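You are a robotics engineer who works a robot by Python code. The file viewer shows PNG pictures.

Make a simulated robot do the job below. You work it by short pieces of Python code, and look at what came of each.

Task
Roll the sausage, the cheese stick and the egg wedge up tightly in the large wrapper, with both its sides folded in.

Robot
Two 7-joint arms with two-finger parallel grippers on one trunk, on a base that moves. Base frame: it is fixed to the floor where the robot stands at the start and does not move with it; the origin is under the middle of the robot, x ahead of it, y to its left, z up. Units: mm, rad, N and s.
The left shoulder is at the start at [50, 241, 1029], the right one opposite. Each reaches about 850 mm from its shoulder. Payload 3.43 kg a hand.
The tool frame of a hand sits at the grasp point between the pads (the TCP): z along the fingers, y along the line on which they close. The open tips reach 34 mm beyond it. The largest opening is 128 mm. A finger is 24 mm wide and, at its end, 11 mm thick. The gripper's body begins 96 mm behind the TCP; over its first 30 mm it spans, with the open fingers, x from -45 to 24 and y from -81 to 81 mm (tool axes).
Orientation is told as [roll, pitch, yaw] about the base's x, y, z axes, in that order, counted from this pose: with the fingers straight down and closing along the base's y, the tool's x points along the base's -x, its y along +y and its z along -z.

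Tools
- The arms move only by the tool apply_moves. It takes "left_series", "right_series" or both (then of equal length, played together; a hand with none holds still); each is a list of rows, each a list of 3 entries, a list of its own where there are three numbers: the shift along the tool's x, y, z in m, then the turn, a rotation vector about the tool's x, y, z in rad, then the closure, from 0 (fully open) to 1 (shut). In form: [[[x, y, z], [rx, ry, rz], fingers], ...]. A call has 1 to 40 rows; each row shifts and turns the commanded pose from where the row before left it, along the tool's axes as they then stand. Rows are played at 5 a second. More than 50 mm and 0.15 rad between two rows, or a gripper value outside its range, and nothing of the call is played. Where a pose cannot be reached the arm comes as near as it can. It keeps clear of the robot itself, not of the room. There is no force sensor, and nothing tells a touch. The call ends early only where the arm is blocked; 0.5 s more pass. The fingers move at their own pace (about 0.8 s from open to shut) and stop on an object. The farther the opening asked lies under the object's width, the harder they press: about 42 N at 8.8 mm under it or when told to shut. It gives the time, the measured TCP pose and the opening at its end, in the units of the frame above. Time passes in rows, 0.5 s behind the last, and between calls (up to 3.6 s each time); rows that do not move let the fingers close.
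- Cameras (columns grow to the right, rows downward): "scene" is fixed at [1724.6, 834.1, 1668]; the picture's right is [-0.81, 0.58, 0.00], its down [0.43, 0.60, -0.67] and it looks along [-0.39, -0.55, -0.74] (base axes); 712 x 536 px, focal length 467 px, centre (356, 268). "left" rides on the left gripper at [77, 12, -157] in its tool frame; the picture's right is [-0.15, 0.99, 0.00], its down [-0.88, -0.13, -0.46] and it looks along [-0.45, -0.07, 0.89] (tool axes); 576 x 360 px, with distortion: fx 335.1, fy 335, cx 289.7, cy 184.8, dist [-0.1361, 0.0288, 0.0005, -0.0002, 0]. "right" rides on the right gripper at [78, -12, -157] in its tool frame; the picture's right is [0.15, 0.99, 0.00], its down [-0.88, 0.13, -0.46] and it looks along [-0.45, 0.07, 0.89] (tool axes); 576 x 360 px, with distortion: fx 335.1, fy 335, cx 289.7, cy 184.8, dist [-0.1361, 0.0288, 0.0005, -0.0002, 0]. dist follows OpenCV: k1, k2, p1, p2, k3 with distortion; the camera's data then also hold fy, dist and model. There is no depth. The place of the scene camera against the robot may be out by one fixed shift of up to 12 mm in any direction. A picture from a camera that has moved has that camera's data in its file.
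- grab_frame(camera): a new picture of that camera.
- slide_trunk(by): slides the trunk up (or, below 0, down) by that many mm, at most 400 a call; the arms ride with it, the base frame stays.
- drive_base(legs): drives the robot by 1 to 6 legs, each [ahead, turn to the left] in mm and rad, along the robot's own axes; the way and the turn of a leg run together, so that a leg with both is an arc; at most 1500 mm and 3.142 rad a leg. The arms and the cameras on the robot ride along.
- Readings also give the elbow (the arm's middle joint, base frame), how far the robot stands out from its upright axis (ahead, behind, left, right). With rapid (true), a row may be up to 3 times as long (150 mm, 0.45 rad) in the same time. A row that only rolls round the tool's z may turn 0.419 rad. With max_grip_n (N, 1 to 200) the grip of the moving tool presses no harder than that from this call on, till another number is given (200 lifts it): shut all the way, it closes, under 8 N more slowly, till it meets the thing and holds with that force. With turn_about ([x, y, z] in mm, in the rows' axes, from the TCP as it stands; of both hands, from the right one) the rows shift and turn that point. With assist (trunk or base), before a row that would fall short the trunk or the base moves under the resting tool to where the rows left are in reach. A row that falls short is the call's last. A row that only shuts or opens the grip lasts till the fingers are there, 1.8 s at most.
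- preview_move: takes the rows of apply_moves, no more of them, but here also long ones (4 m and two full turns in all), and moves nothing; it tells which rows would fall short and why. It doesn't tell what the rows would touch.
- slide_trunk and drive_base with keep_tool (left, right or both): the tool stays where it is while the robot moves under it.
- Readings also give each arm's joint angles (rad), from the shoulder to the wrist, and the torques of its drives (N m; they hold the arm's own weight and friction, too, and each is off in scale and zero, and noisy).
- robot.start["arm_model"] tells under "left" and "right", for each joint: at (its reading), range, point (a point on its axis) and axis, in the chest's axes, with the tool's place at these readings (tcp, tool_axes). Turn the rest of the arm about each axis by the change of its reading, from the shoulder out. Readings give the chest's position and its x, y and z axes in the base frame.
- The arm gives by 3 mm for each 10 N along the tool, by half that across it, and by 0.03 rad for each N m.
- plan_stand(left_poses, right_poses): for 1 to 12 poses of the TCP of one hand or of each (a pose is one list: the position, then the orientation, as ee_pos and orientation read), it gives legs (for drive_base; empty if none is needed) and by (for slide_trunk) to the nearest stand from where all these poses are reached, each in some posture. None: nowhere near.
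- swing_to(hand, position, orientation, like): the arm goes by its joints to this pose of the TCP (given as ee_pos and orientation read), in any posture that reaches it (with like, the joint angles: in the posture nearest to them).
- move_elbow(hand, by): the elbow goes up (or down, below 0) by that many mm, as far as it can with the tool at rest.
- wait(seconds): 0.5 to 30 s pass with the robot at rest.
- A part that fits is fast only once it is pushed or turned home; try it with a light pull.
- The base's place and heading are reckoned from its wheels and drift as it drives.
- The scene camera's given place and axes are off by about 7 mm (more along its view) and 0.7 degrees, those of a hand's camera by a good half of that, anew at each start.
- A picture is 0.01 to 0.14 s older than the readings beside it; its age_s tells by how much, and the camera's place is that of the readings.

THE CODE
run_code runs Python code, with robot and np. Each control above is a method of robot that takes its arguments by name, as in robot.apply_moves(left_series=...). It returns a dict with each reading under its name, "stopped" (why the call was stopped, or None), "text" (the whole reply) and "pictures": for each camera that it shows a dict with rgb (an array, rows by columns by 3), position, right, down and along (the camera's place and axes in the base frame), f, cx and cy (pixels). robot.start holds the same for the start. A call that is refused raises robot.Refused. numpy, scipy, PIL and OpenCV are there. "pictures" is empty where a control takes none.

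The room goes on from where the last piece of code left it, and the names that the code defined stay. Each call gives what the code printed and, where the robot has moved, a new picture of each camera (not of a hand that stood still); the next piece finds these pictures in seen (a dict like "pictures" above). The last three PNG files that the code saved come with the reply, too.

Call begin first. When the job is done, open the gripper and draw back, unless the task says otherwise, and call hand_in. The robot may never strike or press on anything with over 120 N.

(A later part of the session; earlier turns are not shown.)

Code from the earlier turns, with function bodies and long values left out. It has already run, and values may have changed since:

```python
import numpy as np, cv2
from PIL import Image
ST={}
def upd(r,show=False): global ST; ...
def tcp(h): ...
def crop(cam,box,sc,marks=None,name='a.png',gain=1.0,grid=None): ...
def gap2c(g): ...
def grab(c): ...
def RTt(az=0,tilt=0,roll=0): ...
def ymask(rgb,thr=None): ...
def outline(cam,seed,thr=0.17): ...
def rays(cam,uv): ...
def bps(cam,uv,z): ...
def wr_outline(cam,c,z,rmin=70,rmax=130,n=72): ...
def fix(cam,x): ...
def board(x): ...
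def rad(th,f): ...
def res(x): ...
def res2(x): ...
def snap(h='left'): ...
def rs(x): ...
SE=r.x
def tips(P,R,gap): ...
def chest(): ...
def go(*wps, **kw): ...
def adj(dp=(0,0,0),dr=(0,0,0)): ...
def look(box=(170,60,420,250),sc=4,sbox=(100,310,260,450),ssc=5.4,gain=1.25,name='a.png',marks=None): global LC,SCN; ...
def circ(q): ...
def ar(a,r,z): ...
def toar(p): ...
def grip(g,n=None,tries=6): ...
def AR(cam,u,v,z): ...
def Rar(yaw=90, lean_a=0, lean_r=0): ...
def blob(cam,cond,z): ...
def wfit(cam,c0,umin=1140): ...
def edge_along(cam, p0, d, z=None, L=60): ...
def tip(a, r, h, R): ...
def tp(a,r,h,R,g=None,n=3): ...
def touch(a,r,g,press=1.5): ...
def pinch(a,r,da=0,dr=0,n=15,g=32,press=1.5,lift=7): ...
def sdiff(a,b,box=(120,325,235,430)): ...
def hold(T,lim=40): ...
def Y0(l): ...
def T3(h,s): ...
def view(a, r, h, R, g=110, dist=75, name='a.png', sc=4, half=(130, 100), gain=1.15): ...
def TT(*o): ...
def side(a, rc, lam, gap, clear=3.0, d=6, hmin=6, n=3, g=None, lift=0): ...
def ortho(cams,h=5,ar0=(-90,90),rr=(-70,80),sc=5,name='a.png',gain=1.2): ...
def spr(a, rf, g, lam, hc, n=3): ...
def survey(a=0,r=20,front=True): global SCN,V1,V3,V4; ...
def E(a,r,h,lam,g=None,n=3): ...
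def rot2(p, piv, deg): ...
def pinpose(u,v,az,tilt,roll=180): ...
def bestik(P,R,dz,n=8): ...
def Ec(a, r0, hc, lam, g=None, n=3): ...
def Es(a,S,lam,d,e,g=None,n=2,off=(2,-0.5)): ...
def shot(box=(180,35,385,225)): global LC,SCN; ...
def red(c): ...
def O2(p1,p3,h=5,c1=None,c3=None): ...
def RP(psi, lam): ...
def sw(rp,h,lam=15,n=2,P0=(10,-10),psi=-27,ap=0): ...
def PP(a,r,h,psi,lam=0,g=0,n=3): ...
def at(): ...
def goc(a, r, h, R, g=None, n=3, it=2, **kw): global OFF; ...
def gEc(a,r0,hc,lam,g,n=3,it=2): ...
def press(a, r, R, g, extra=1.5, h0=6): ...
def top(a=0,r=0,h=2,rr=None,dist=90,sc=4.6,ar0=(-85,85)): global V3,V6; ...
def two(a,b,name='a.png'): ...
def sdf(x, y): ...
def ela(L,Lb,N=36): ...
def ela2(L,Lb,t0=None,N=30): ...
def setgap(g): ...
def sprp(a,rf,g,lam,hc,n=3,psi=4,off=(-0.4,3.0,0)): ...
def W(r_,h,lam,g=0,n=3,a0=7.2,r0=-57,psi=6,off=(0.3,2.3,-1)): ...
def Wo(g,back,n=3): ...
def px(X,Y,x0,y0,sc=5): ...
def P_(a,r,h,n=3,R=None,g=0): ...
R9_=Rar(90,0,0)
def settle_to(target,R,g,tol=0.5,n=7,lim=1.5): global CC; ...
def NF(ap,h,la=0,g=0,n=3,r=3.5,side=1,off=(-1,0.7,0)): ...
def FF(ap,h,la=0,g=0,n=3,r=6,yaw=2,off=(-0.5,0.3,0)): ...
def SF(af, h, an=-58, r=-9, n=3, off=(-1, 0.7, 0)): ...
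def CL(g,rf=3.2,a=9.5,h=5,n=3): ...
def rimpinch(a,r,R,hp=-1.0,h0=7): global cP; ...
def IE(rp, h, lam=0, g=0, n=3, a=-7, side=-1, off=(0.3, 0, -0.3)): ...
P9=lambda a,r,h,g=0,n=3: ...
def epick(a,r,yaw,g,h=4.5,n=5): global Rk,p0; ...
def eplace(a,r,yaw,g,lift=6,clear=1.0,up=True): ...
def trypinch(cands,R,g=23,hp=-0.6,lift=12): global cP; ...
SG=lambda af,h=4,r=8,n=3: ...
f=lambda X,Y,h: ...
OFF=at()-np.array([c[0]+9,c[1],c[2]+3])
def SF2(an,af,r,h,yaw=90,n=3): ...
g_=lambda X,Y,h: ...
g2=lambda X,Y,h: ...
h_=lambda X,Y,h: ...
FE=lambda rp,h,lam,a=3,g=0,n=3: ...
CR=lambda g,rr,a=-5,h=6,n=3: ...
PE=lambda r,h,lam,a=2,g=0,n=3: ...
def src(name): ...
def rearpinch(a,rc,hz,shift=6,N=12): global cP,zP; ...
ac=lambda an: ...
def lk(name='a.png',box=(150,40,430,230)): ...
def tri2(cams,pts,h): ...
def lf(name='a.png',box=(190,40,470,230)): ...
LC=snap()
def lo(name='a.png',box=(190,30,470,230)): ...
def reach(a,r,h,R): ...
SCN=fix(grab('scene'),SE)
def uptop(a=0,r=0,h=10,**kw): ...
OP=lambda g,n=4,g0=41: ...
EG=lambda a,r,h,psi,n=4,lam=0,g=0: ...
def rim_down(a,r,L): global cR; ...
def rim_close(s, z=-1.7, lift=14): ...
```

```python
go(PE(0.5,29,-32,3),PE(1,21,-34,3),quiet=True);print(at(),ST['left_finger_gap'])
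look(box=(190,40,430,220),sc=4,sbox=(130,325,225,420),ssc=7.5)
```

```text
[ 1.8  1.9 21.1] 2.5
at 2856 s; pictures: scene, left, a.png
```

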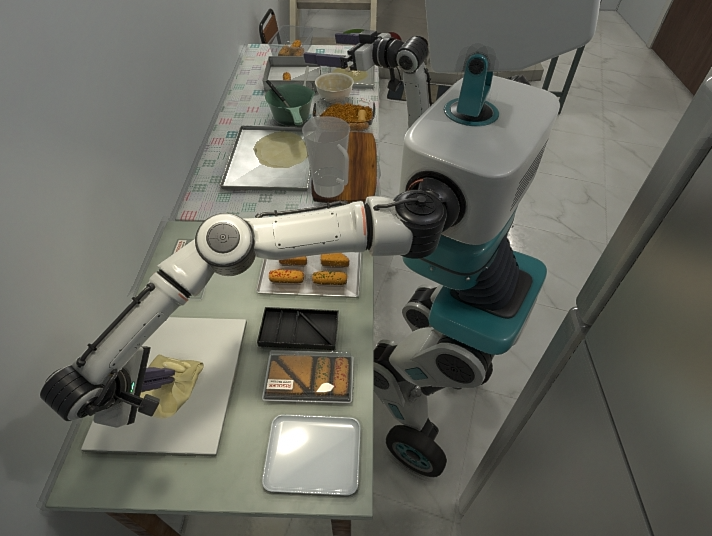

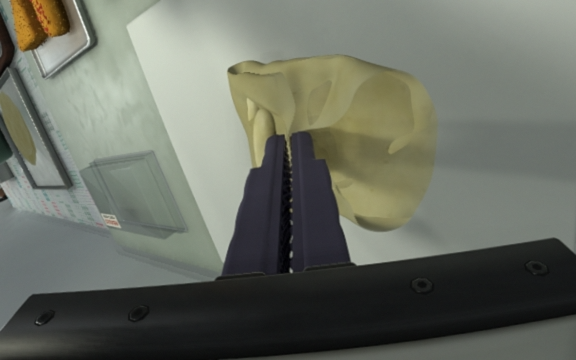

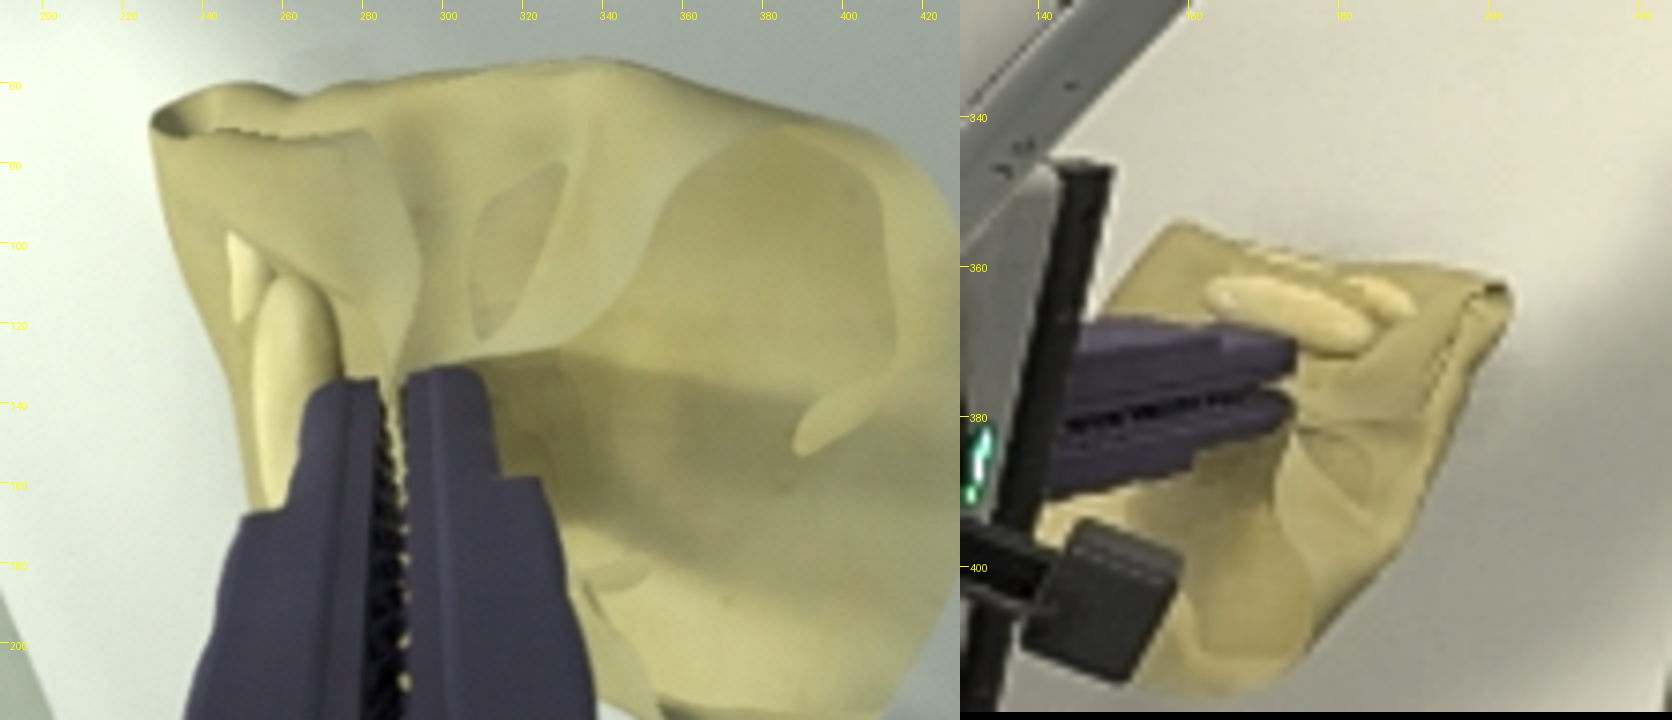

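```python
ortho([LC,SCN],h=1.5,rr=(-60,110),ar0=(-75,75),sc=5)
```

```text
at 2856 s; pictures: a.png
```

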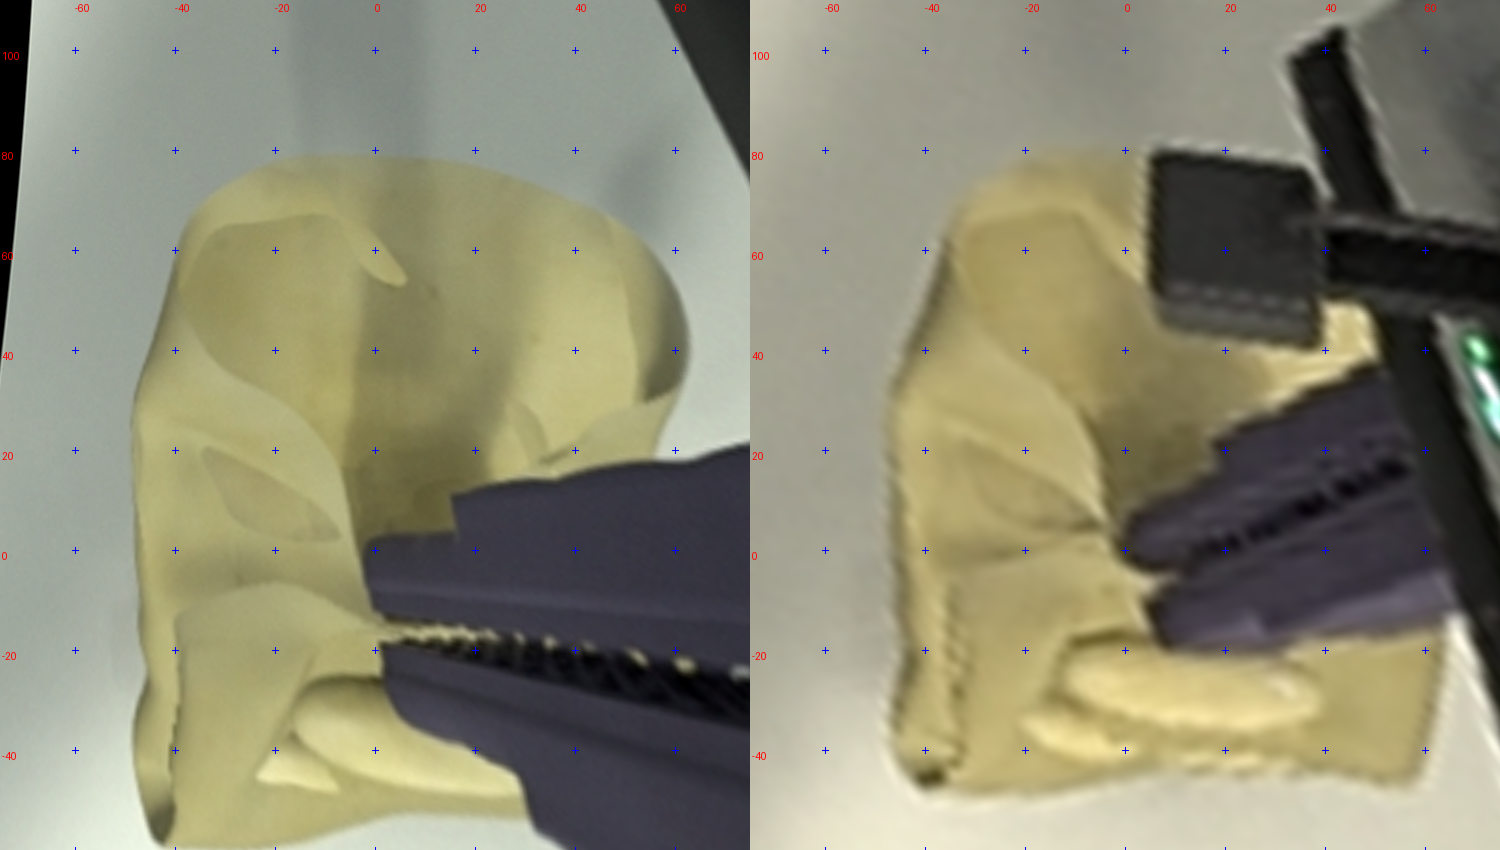

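```python
def strip(cs,box=(125,325,225,425),sc=4.0,name='b.png'):
    ims=[crop(c_,box,sc,name=None,gain=1.15,grid=20) for c_ in cs]
    I=Image.new('RGB',(ims[0].width*len(ims),ims[0].height))
    for i,m in enumerate(ims): I.paste(m,(i*ims[0].width,0))
    I.save(name)
go(PE(2,19,-34,3),quiet=True)
go(PE(2.5,18.5,-34,3,g=8),PE(2.5,18.5,-34,3,g=8),quiet=True,max_grip_n=200)
go(PE(12,18,-32,3,g=8),PE(24,22,-30,3,g=8),PE(34,40,-20,3,g=8),PE(20,70,0,3,g=60),quiet=True)
ss=[]
for i in range(4):
    ss.append(fix(grab('scene'),SE));print(ST['t'])
    if i<3: upd(robot.wait(seconds=2))
strip(ss)
look(box=(130,20,410,210),sc=3.5,sbox=(125,320,225,430),ssc=6.2)
```

```text
2861.6
2863.6
2865.6
2867.6
at 2868 s; pictures: scene, left, b.png, a.png
```

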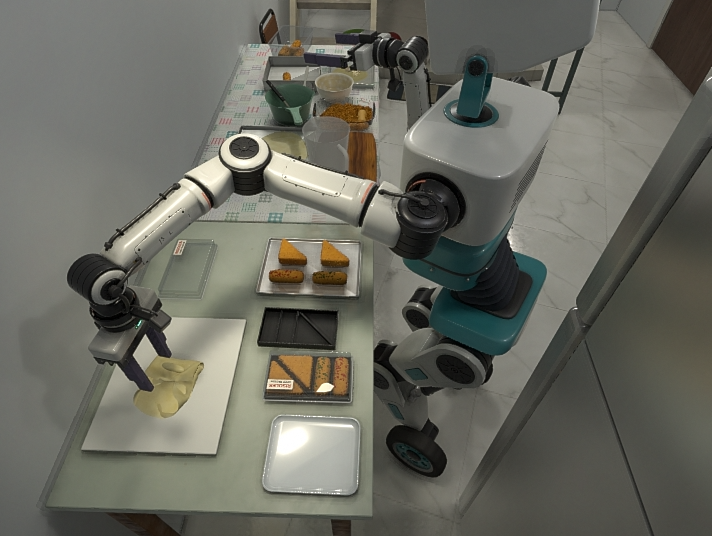

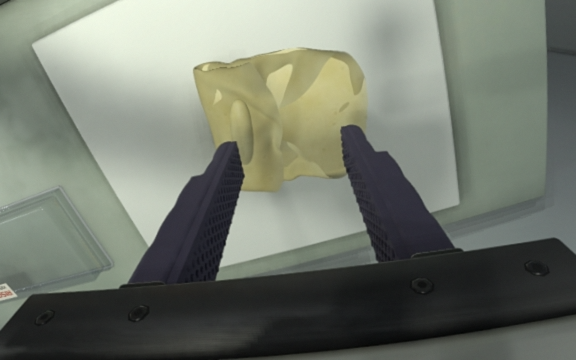

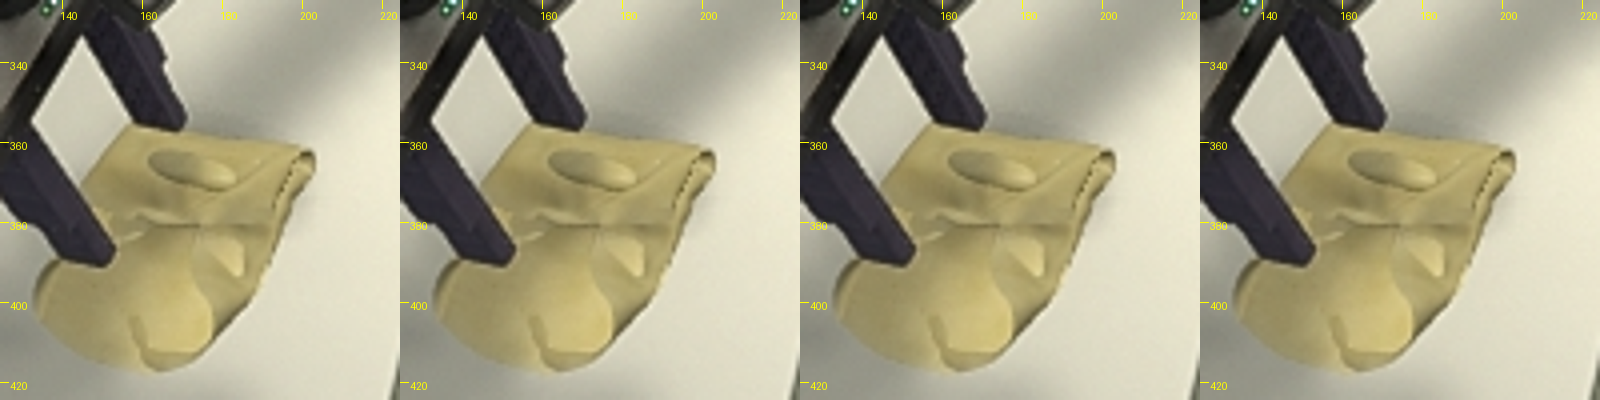

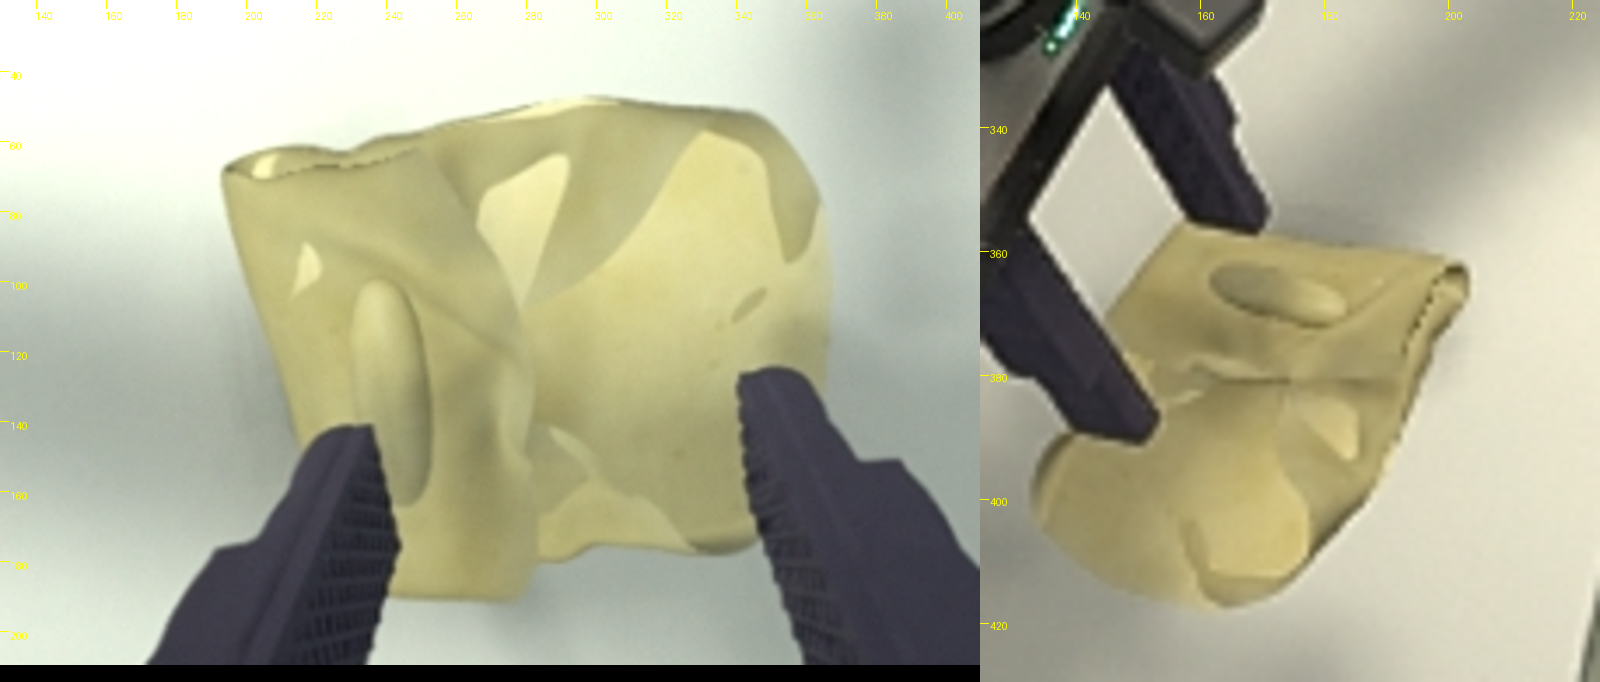

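```python
uptop(0,5,h=10,rr=(-75,105),sc=5)
```

```text
at 2873 s; pictures: scene, left, a.png
```

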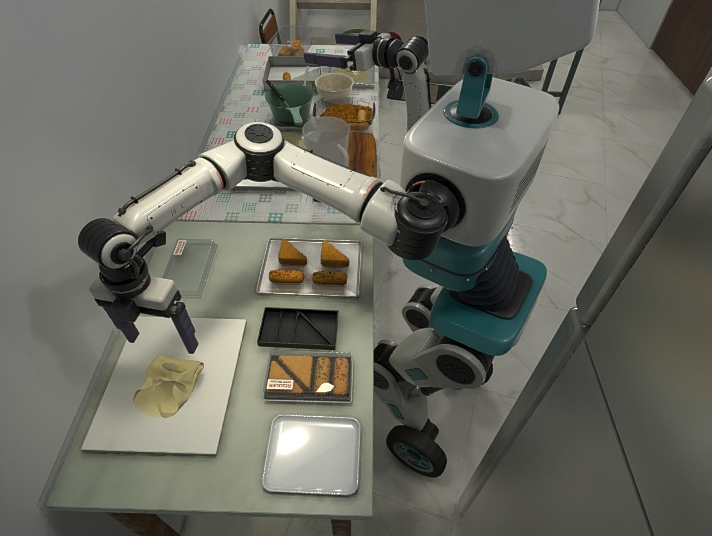

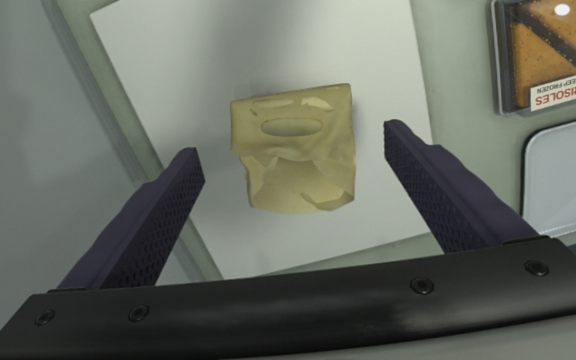

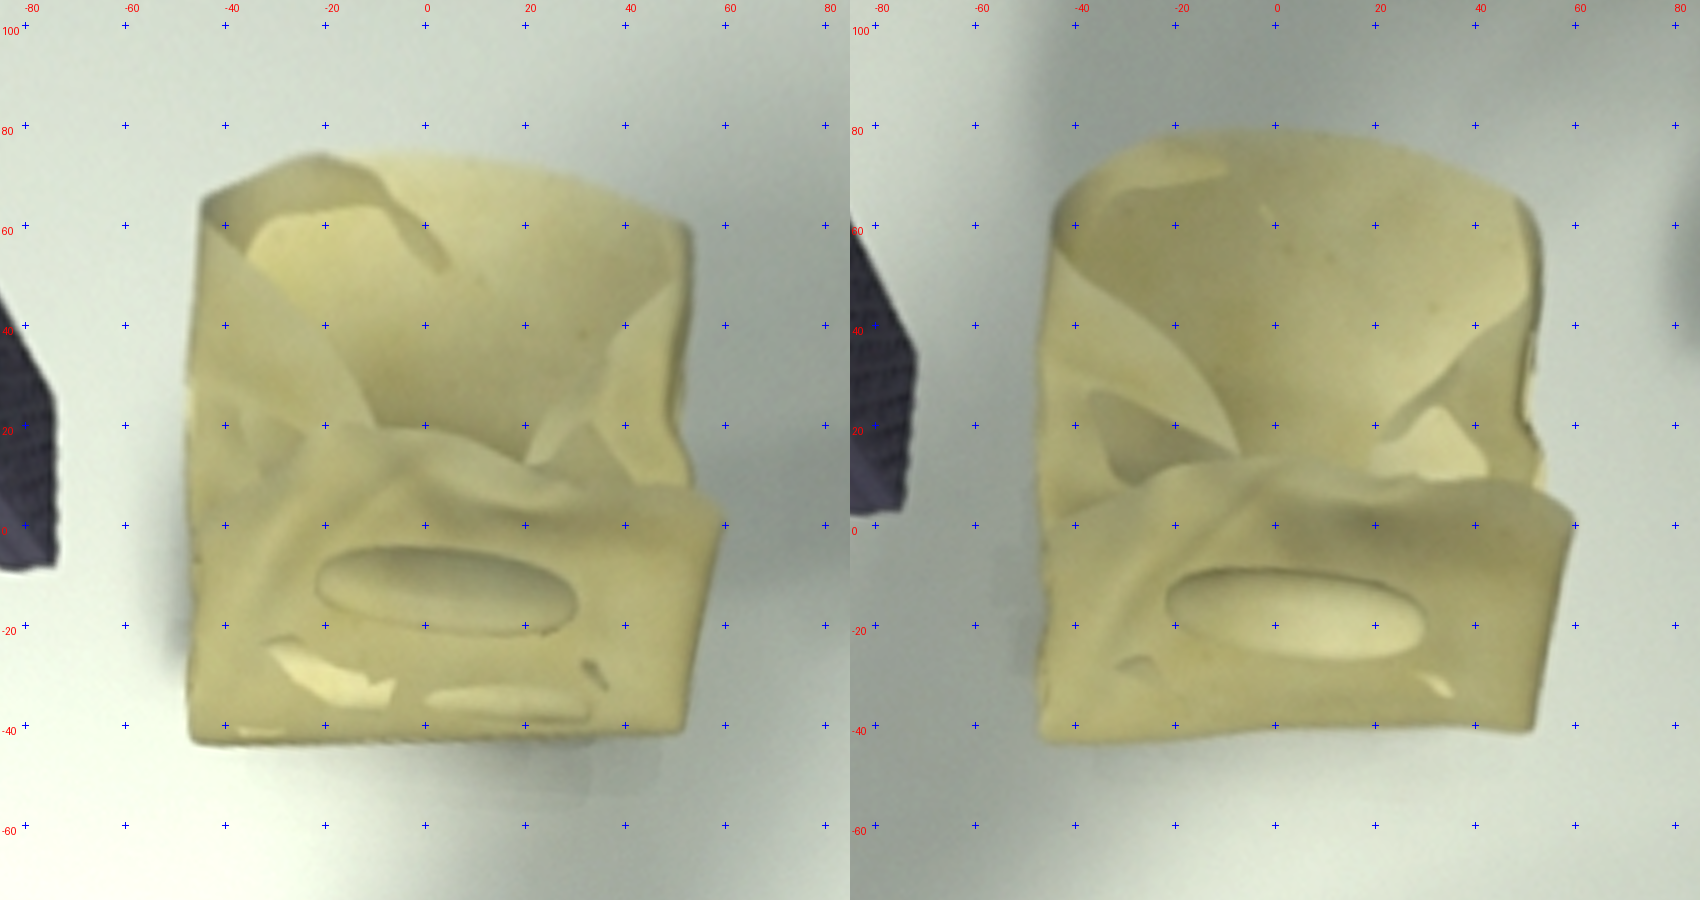

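```python
go(tp(2,30,95,R9_,40,3),quiet=True)
go(tp(2,30,95,Y0(0),24,4),quiet=True,astep=0.14)
Rt=Y0(-38)
go(tp(2,26,45,Rt,24,6),quiet=True,astep=0.1);setgap(23)
goc(2,22,22,Rt,23,n=4,it=1)
goc(2,11,18,Rt,23,n=4,it=1)
c=np.array([2,4,16])-OFF
go(tp(*c,Rt,23,3),quiet=True);print(at())
look(box=(190,40,430,220),sc=4,sbox=(130,325,225,420),ssc=7.5,name='b.png')
go(tp(*c,Rt,10,3),tp(*c,Rt,0,3),tp(*c,Rt,0,3),quiet=True,max_grip_n=10)
go(tp(c[0],c[1]-1,c[2]+14,Y0(-32),0,3),quiet=True);print(at(),ST['left_finger_gap'])
look(box=(190,40,430,220),sc=4,sbox=(130,325,225,420),ssc=7.5)
```

```text
gap set 23.0
at [ 0.7 21.4 22.4] off [ 2.2  0.5 -2.7] gap 23.0
at [ 1.7 11.8 17.3] off [ 1.9  1.3 -3.4] gap 23.0
[ 2.7  2.8 15.5]
[ 3.8  2.5 31.7] 1.8
at 2889 s; pictures: scene, left, b.png, a.png
```

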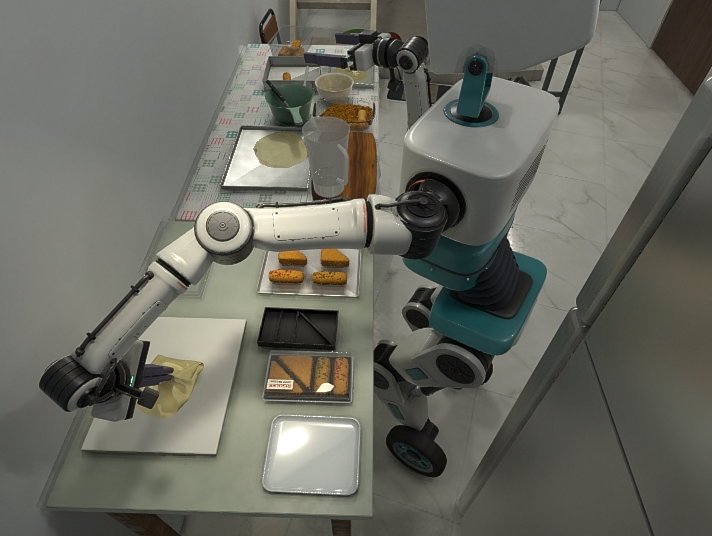

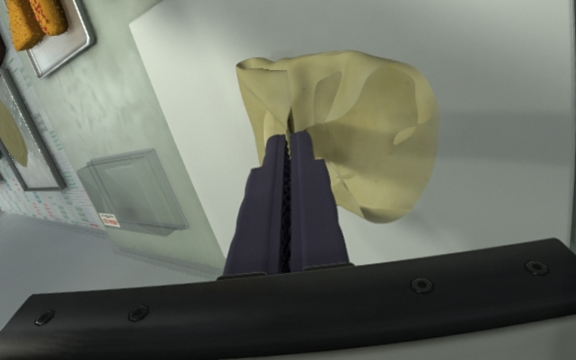

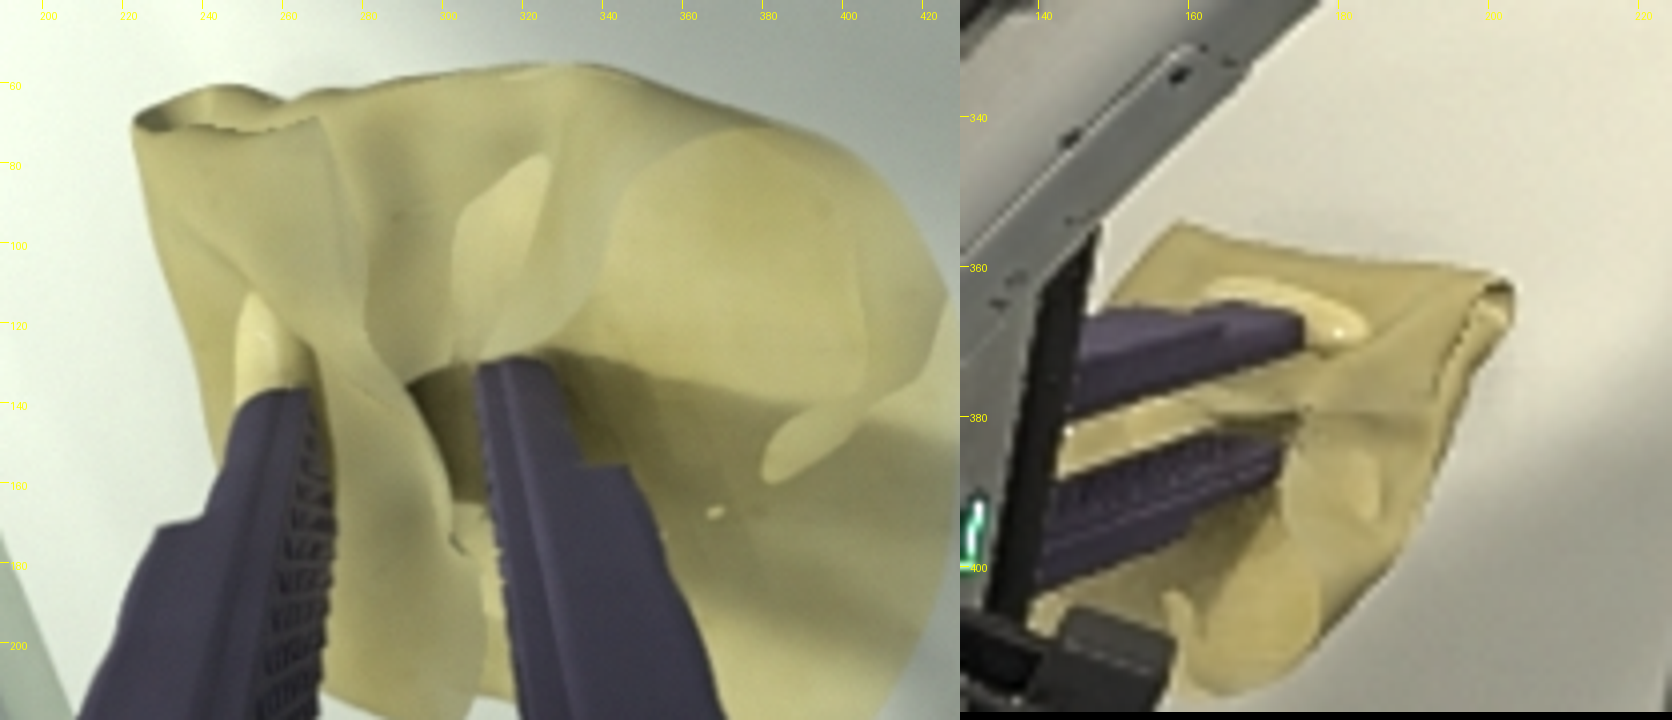

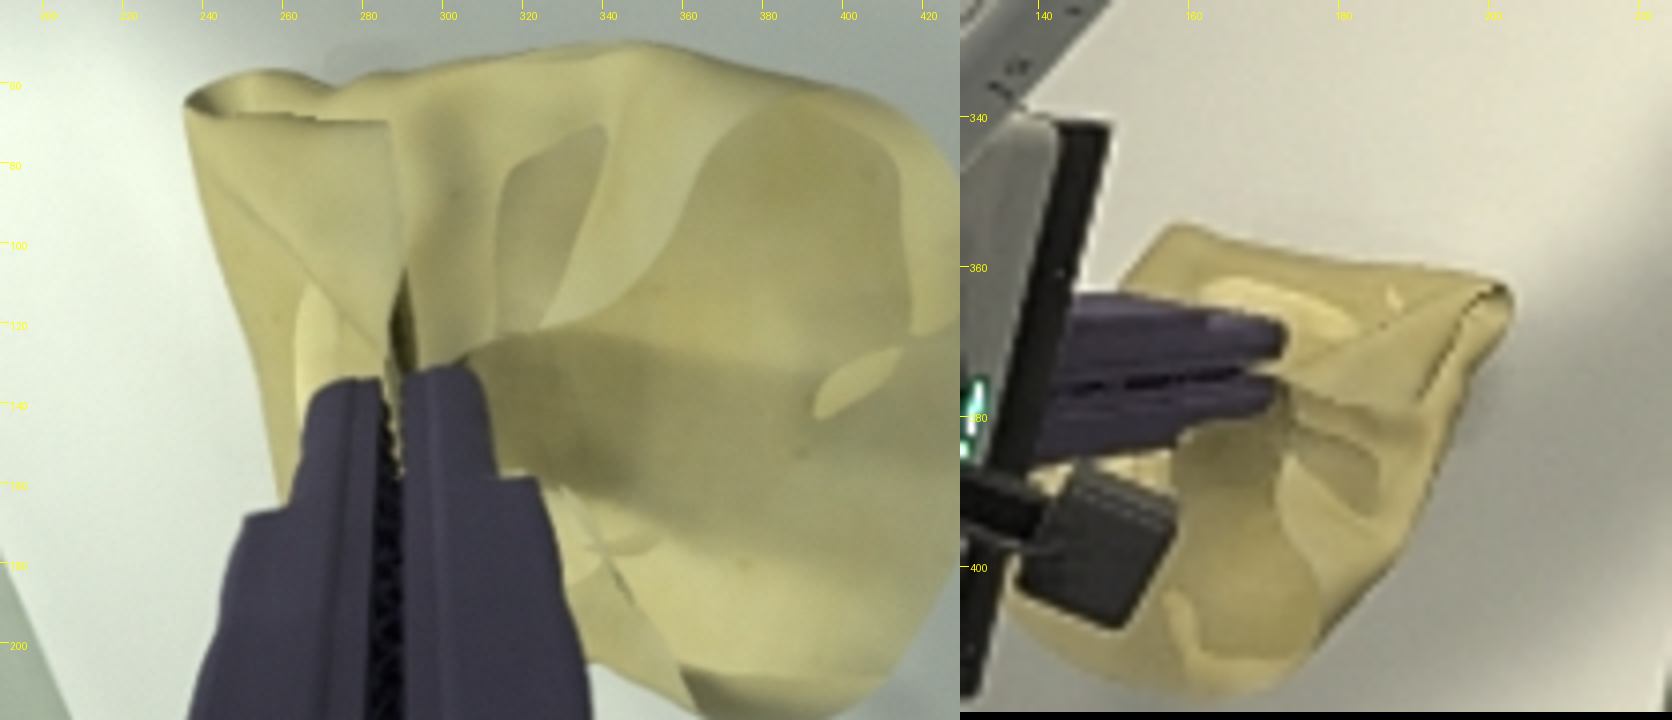

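```python
oP=(2.8,0.5,-2.6)
go(PE(-4,40,-28,3),PE(-13,48,-22,3),PE(-24,54,-15,3),PE(-37,56,-8,3),quiet=True)
go(PE(-53,55,-2,3),PE(-70,46,4,4),PE(-84,32,10,4),PE(-93,18,14,4),PE(-98,9,16,4),quiet=True);print(at(),ST['left_finger_gap'])
go(PE(-99,9,16,4,g=10),PE(-101,10,16,4,g=16),PE(-110,18,14,4,g=16),PE(-112,40,8,4,g=20),quiet=True,max_grip_n=200)
uptop(0,-12,h=10)
```

```text
[  4.6 -95.5   8.5] 1.8
at 2904 s; pictures: scene, left, a.png
```

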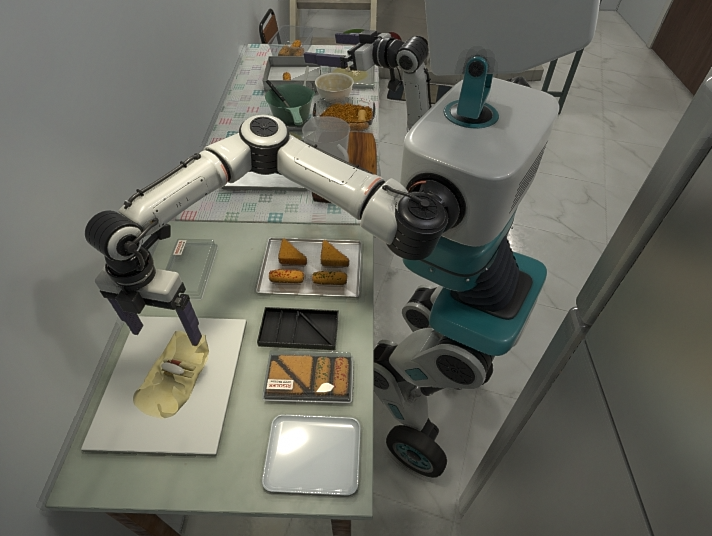

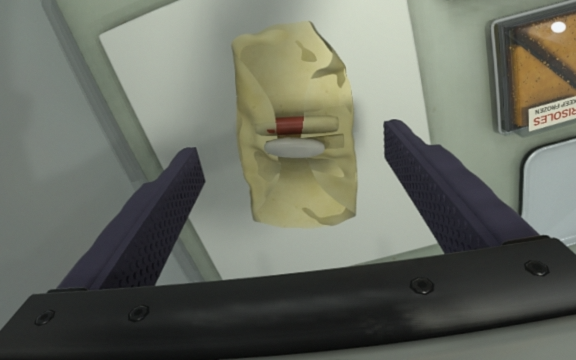

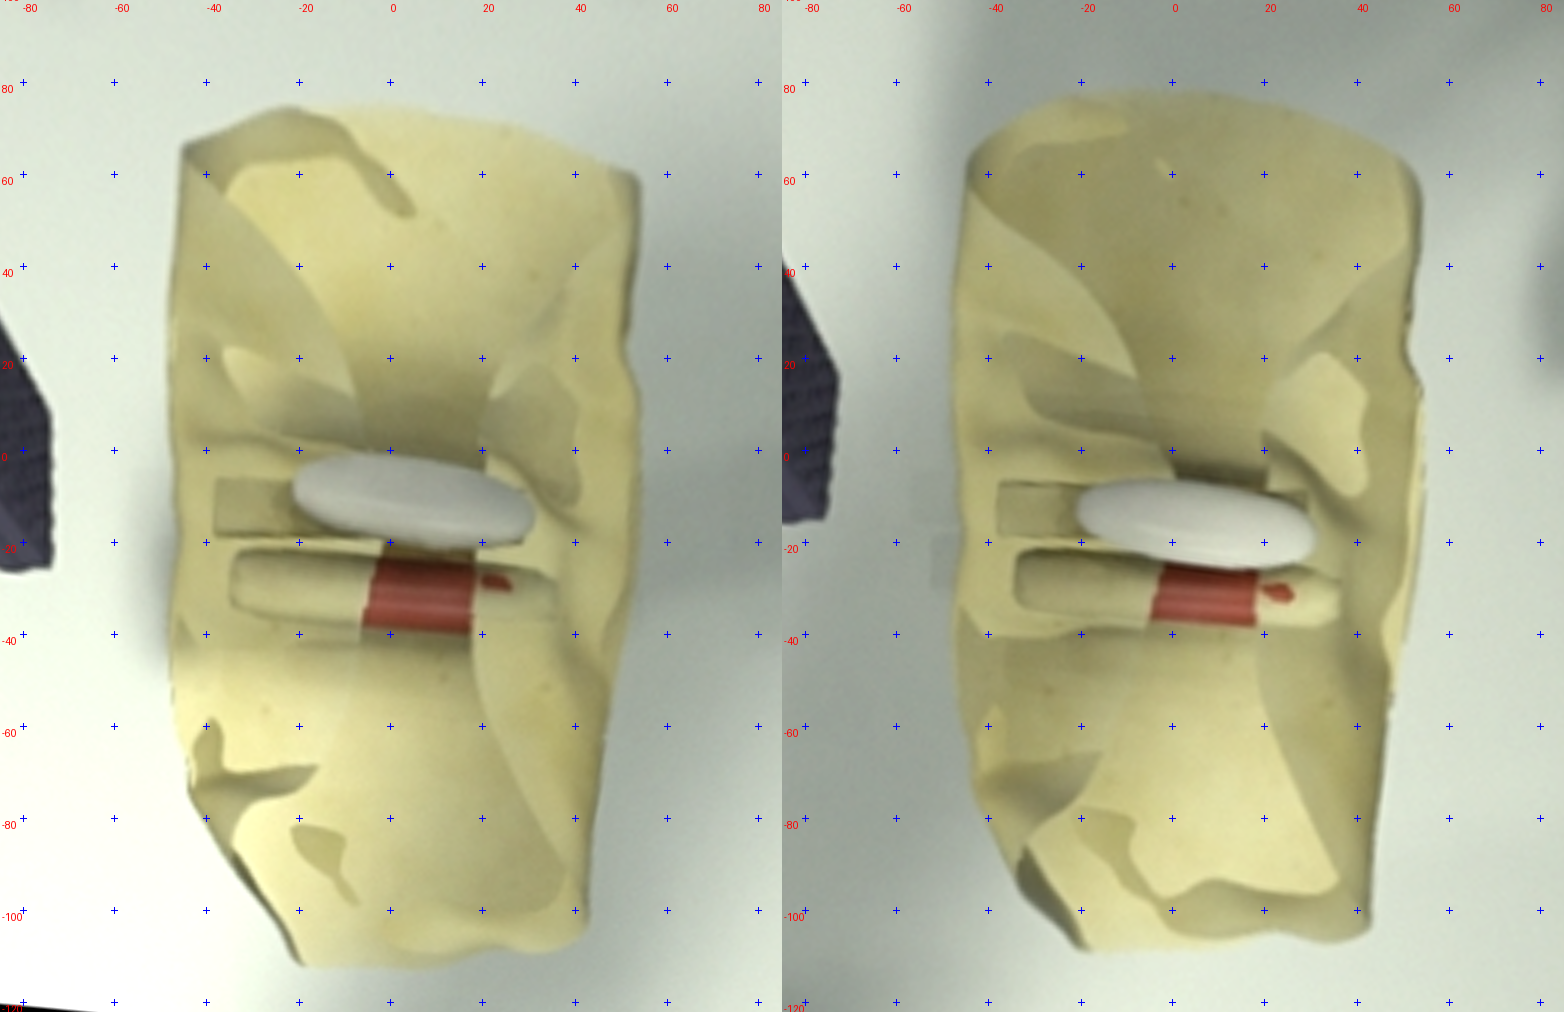

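```python
Re=RP(-5,0)
go(tp(5,-14,95,R9_,40,3),quiet=True)
go(tp(5,-14,95,Re,29,6),quiet=True,astep=0.14)
setgap(28)
goc(5,-15,35,Re,28,n=4,it=2)
goc(5,-15,22,Re,28,n=3,it=1)
settle_to([5,-15,17.0],Re,28,lim=1.5)
go(tp(*CC,Re,21,3),quiet=True)
grip(0,3.5,tries=12);pe=at();print(pe)
go(tp(CC[0],CC[1],CC[2]+18,Re,0,4),quiet=True)
look(box=(170,40,450,230),sc=3.5,sbox=(120,315,230,425),ssc=6.2)
```

```text
gap set 28.3
at [  5.9 -14.6  35.5] off [ 3.9  2.1 -2.6] gap 28.3
at [  3.4 -16.2  21.5] off [ 2.3  0.9 -3.1] gap 28.3
settled [  4.7 -15.8  16.8]
gap 16.3
[  4.7 -15.7  16.8]
at 2919 s; pictures: scene, left, a.png
```

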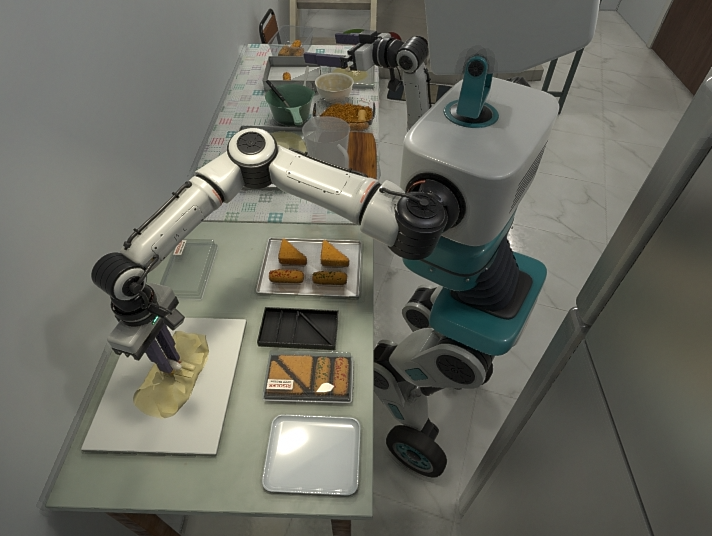

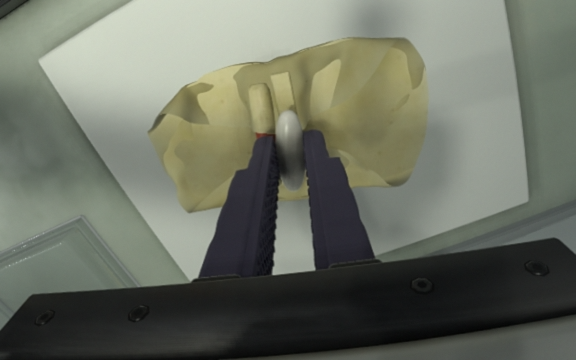

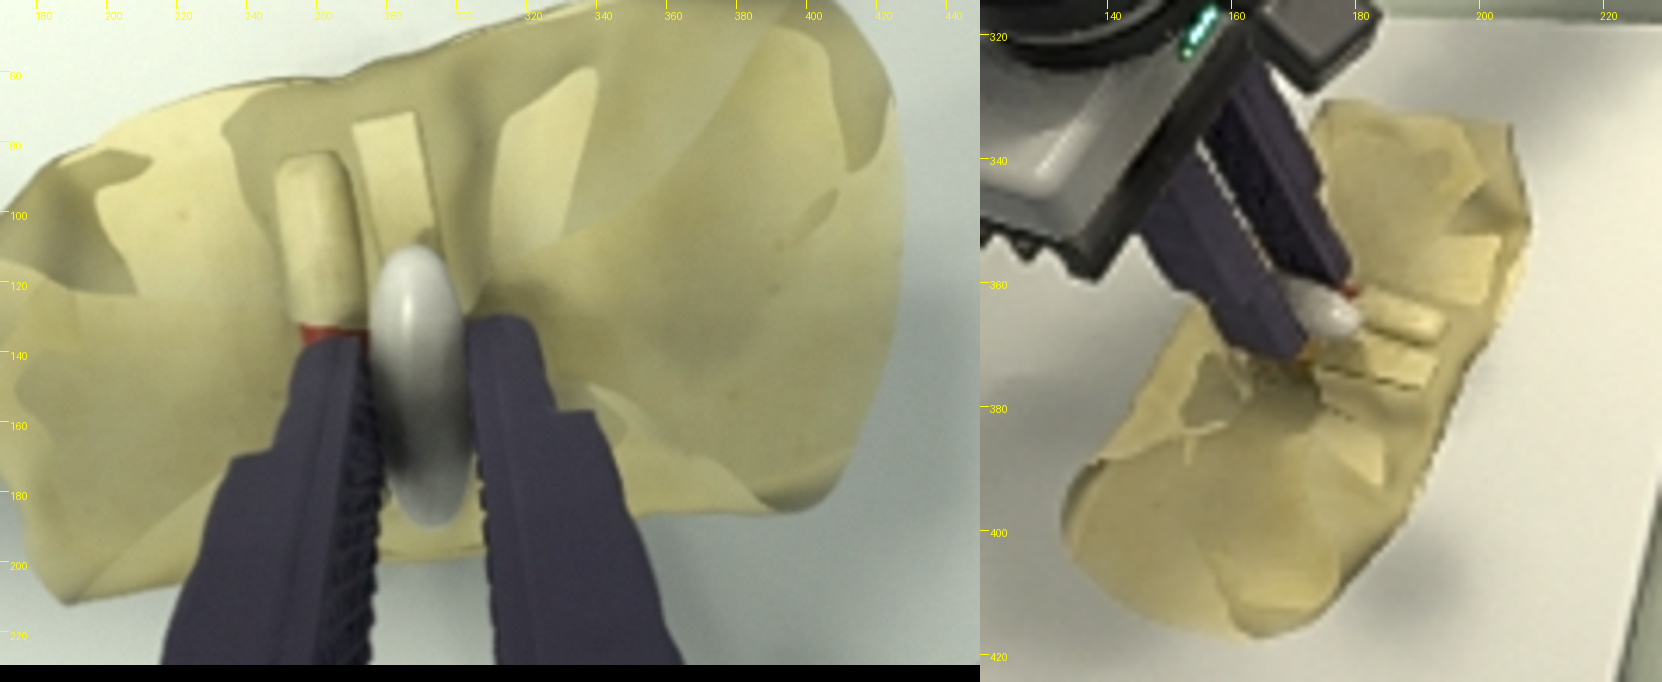

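```python
go(tp(2,55,32,Y0(0),0,7),quiet=True)
goc(3,55,10,Y0(0),0,n=4,it=1)
settle_to([3,55,5.2],Y0(0),0,lim=2)
grip(21,5,tries=4);setgap(27)
go(tp(CC[0],CC[1],50,Y0(0),27,4),quiet=True)
go(tp(7,10,95,Y0(0),0,4),quiet=True,max_grip_n=200)
go(tp(7,8,95,R9_,0,6),quiet=True,astep=0.14);setgap(0)
goc(7,7,25,R9_,0,n=4,it=2)
goc(7,7,6,R9_,0,n=4,it=1)
settle_to([7,7,1.8],R9_,0,lim=1.5)
look(box=(160,40,440,230),sc=3.5,sbox=(120,315,230,425),ssc=6.2)
```

```text
at [ 3.6 56.5 10. ] off [ 2.9  2.4 -3.1] gap 16.3
settled [ 3.5 55.6  3.9]
gap 22.2
gap set 27.1
gap set 0.0
at [ 7.5  5.9 23.2] off [ 2.7 -0.2 -5.7] gap 0.0
at [6.7 8.7 8.6] off [ 2.4  1.5 -3.1] gap 0.0
settled [5.1 7.  1.8]
at 2938 s; pictures: scene, left, a.png
```

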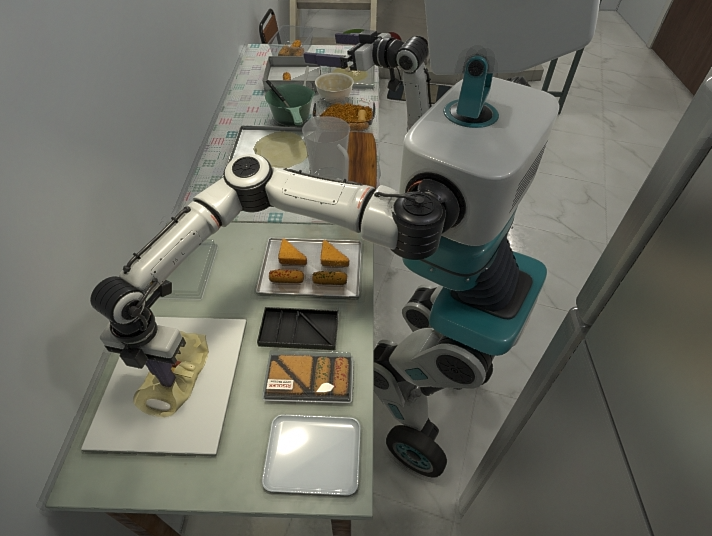

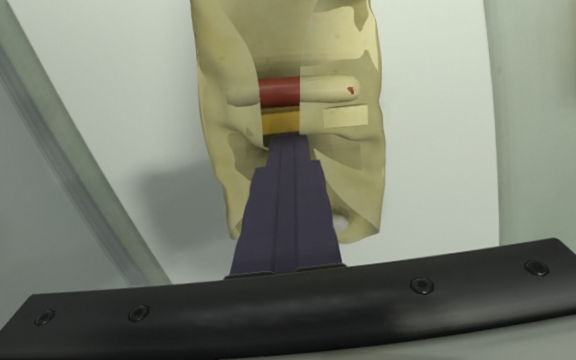

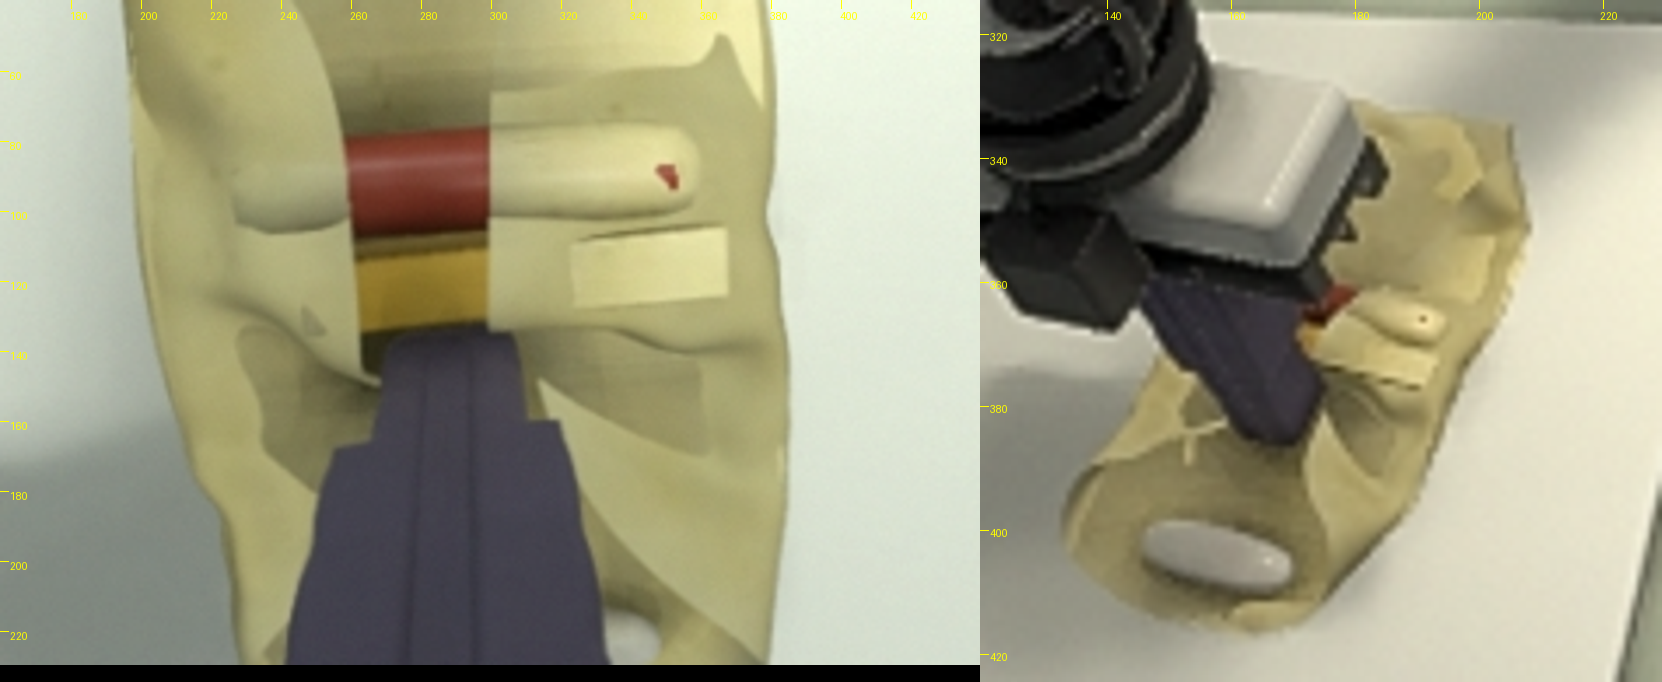

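```python
c=CC.copy()
go(tp(c[0],c[1],c[2],R9_,15,4),tp(c[0]-1,c[1],c[2],R9_,30,4),tp(c[0]-2,c[1],c[2],R9_,46,4),quiet=True,max_grip_n=200);print(at(),ST['left_finger_gap'])
look(box=(140,0,450,230),sc=3.2,sbox=(120,315,230,425),ssc=6.2)
```

```text
[5.8 7.9 3.4] 45.9
at 2946 s; pictures: scene, left, a.png
```

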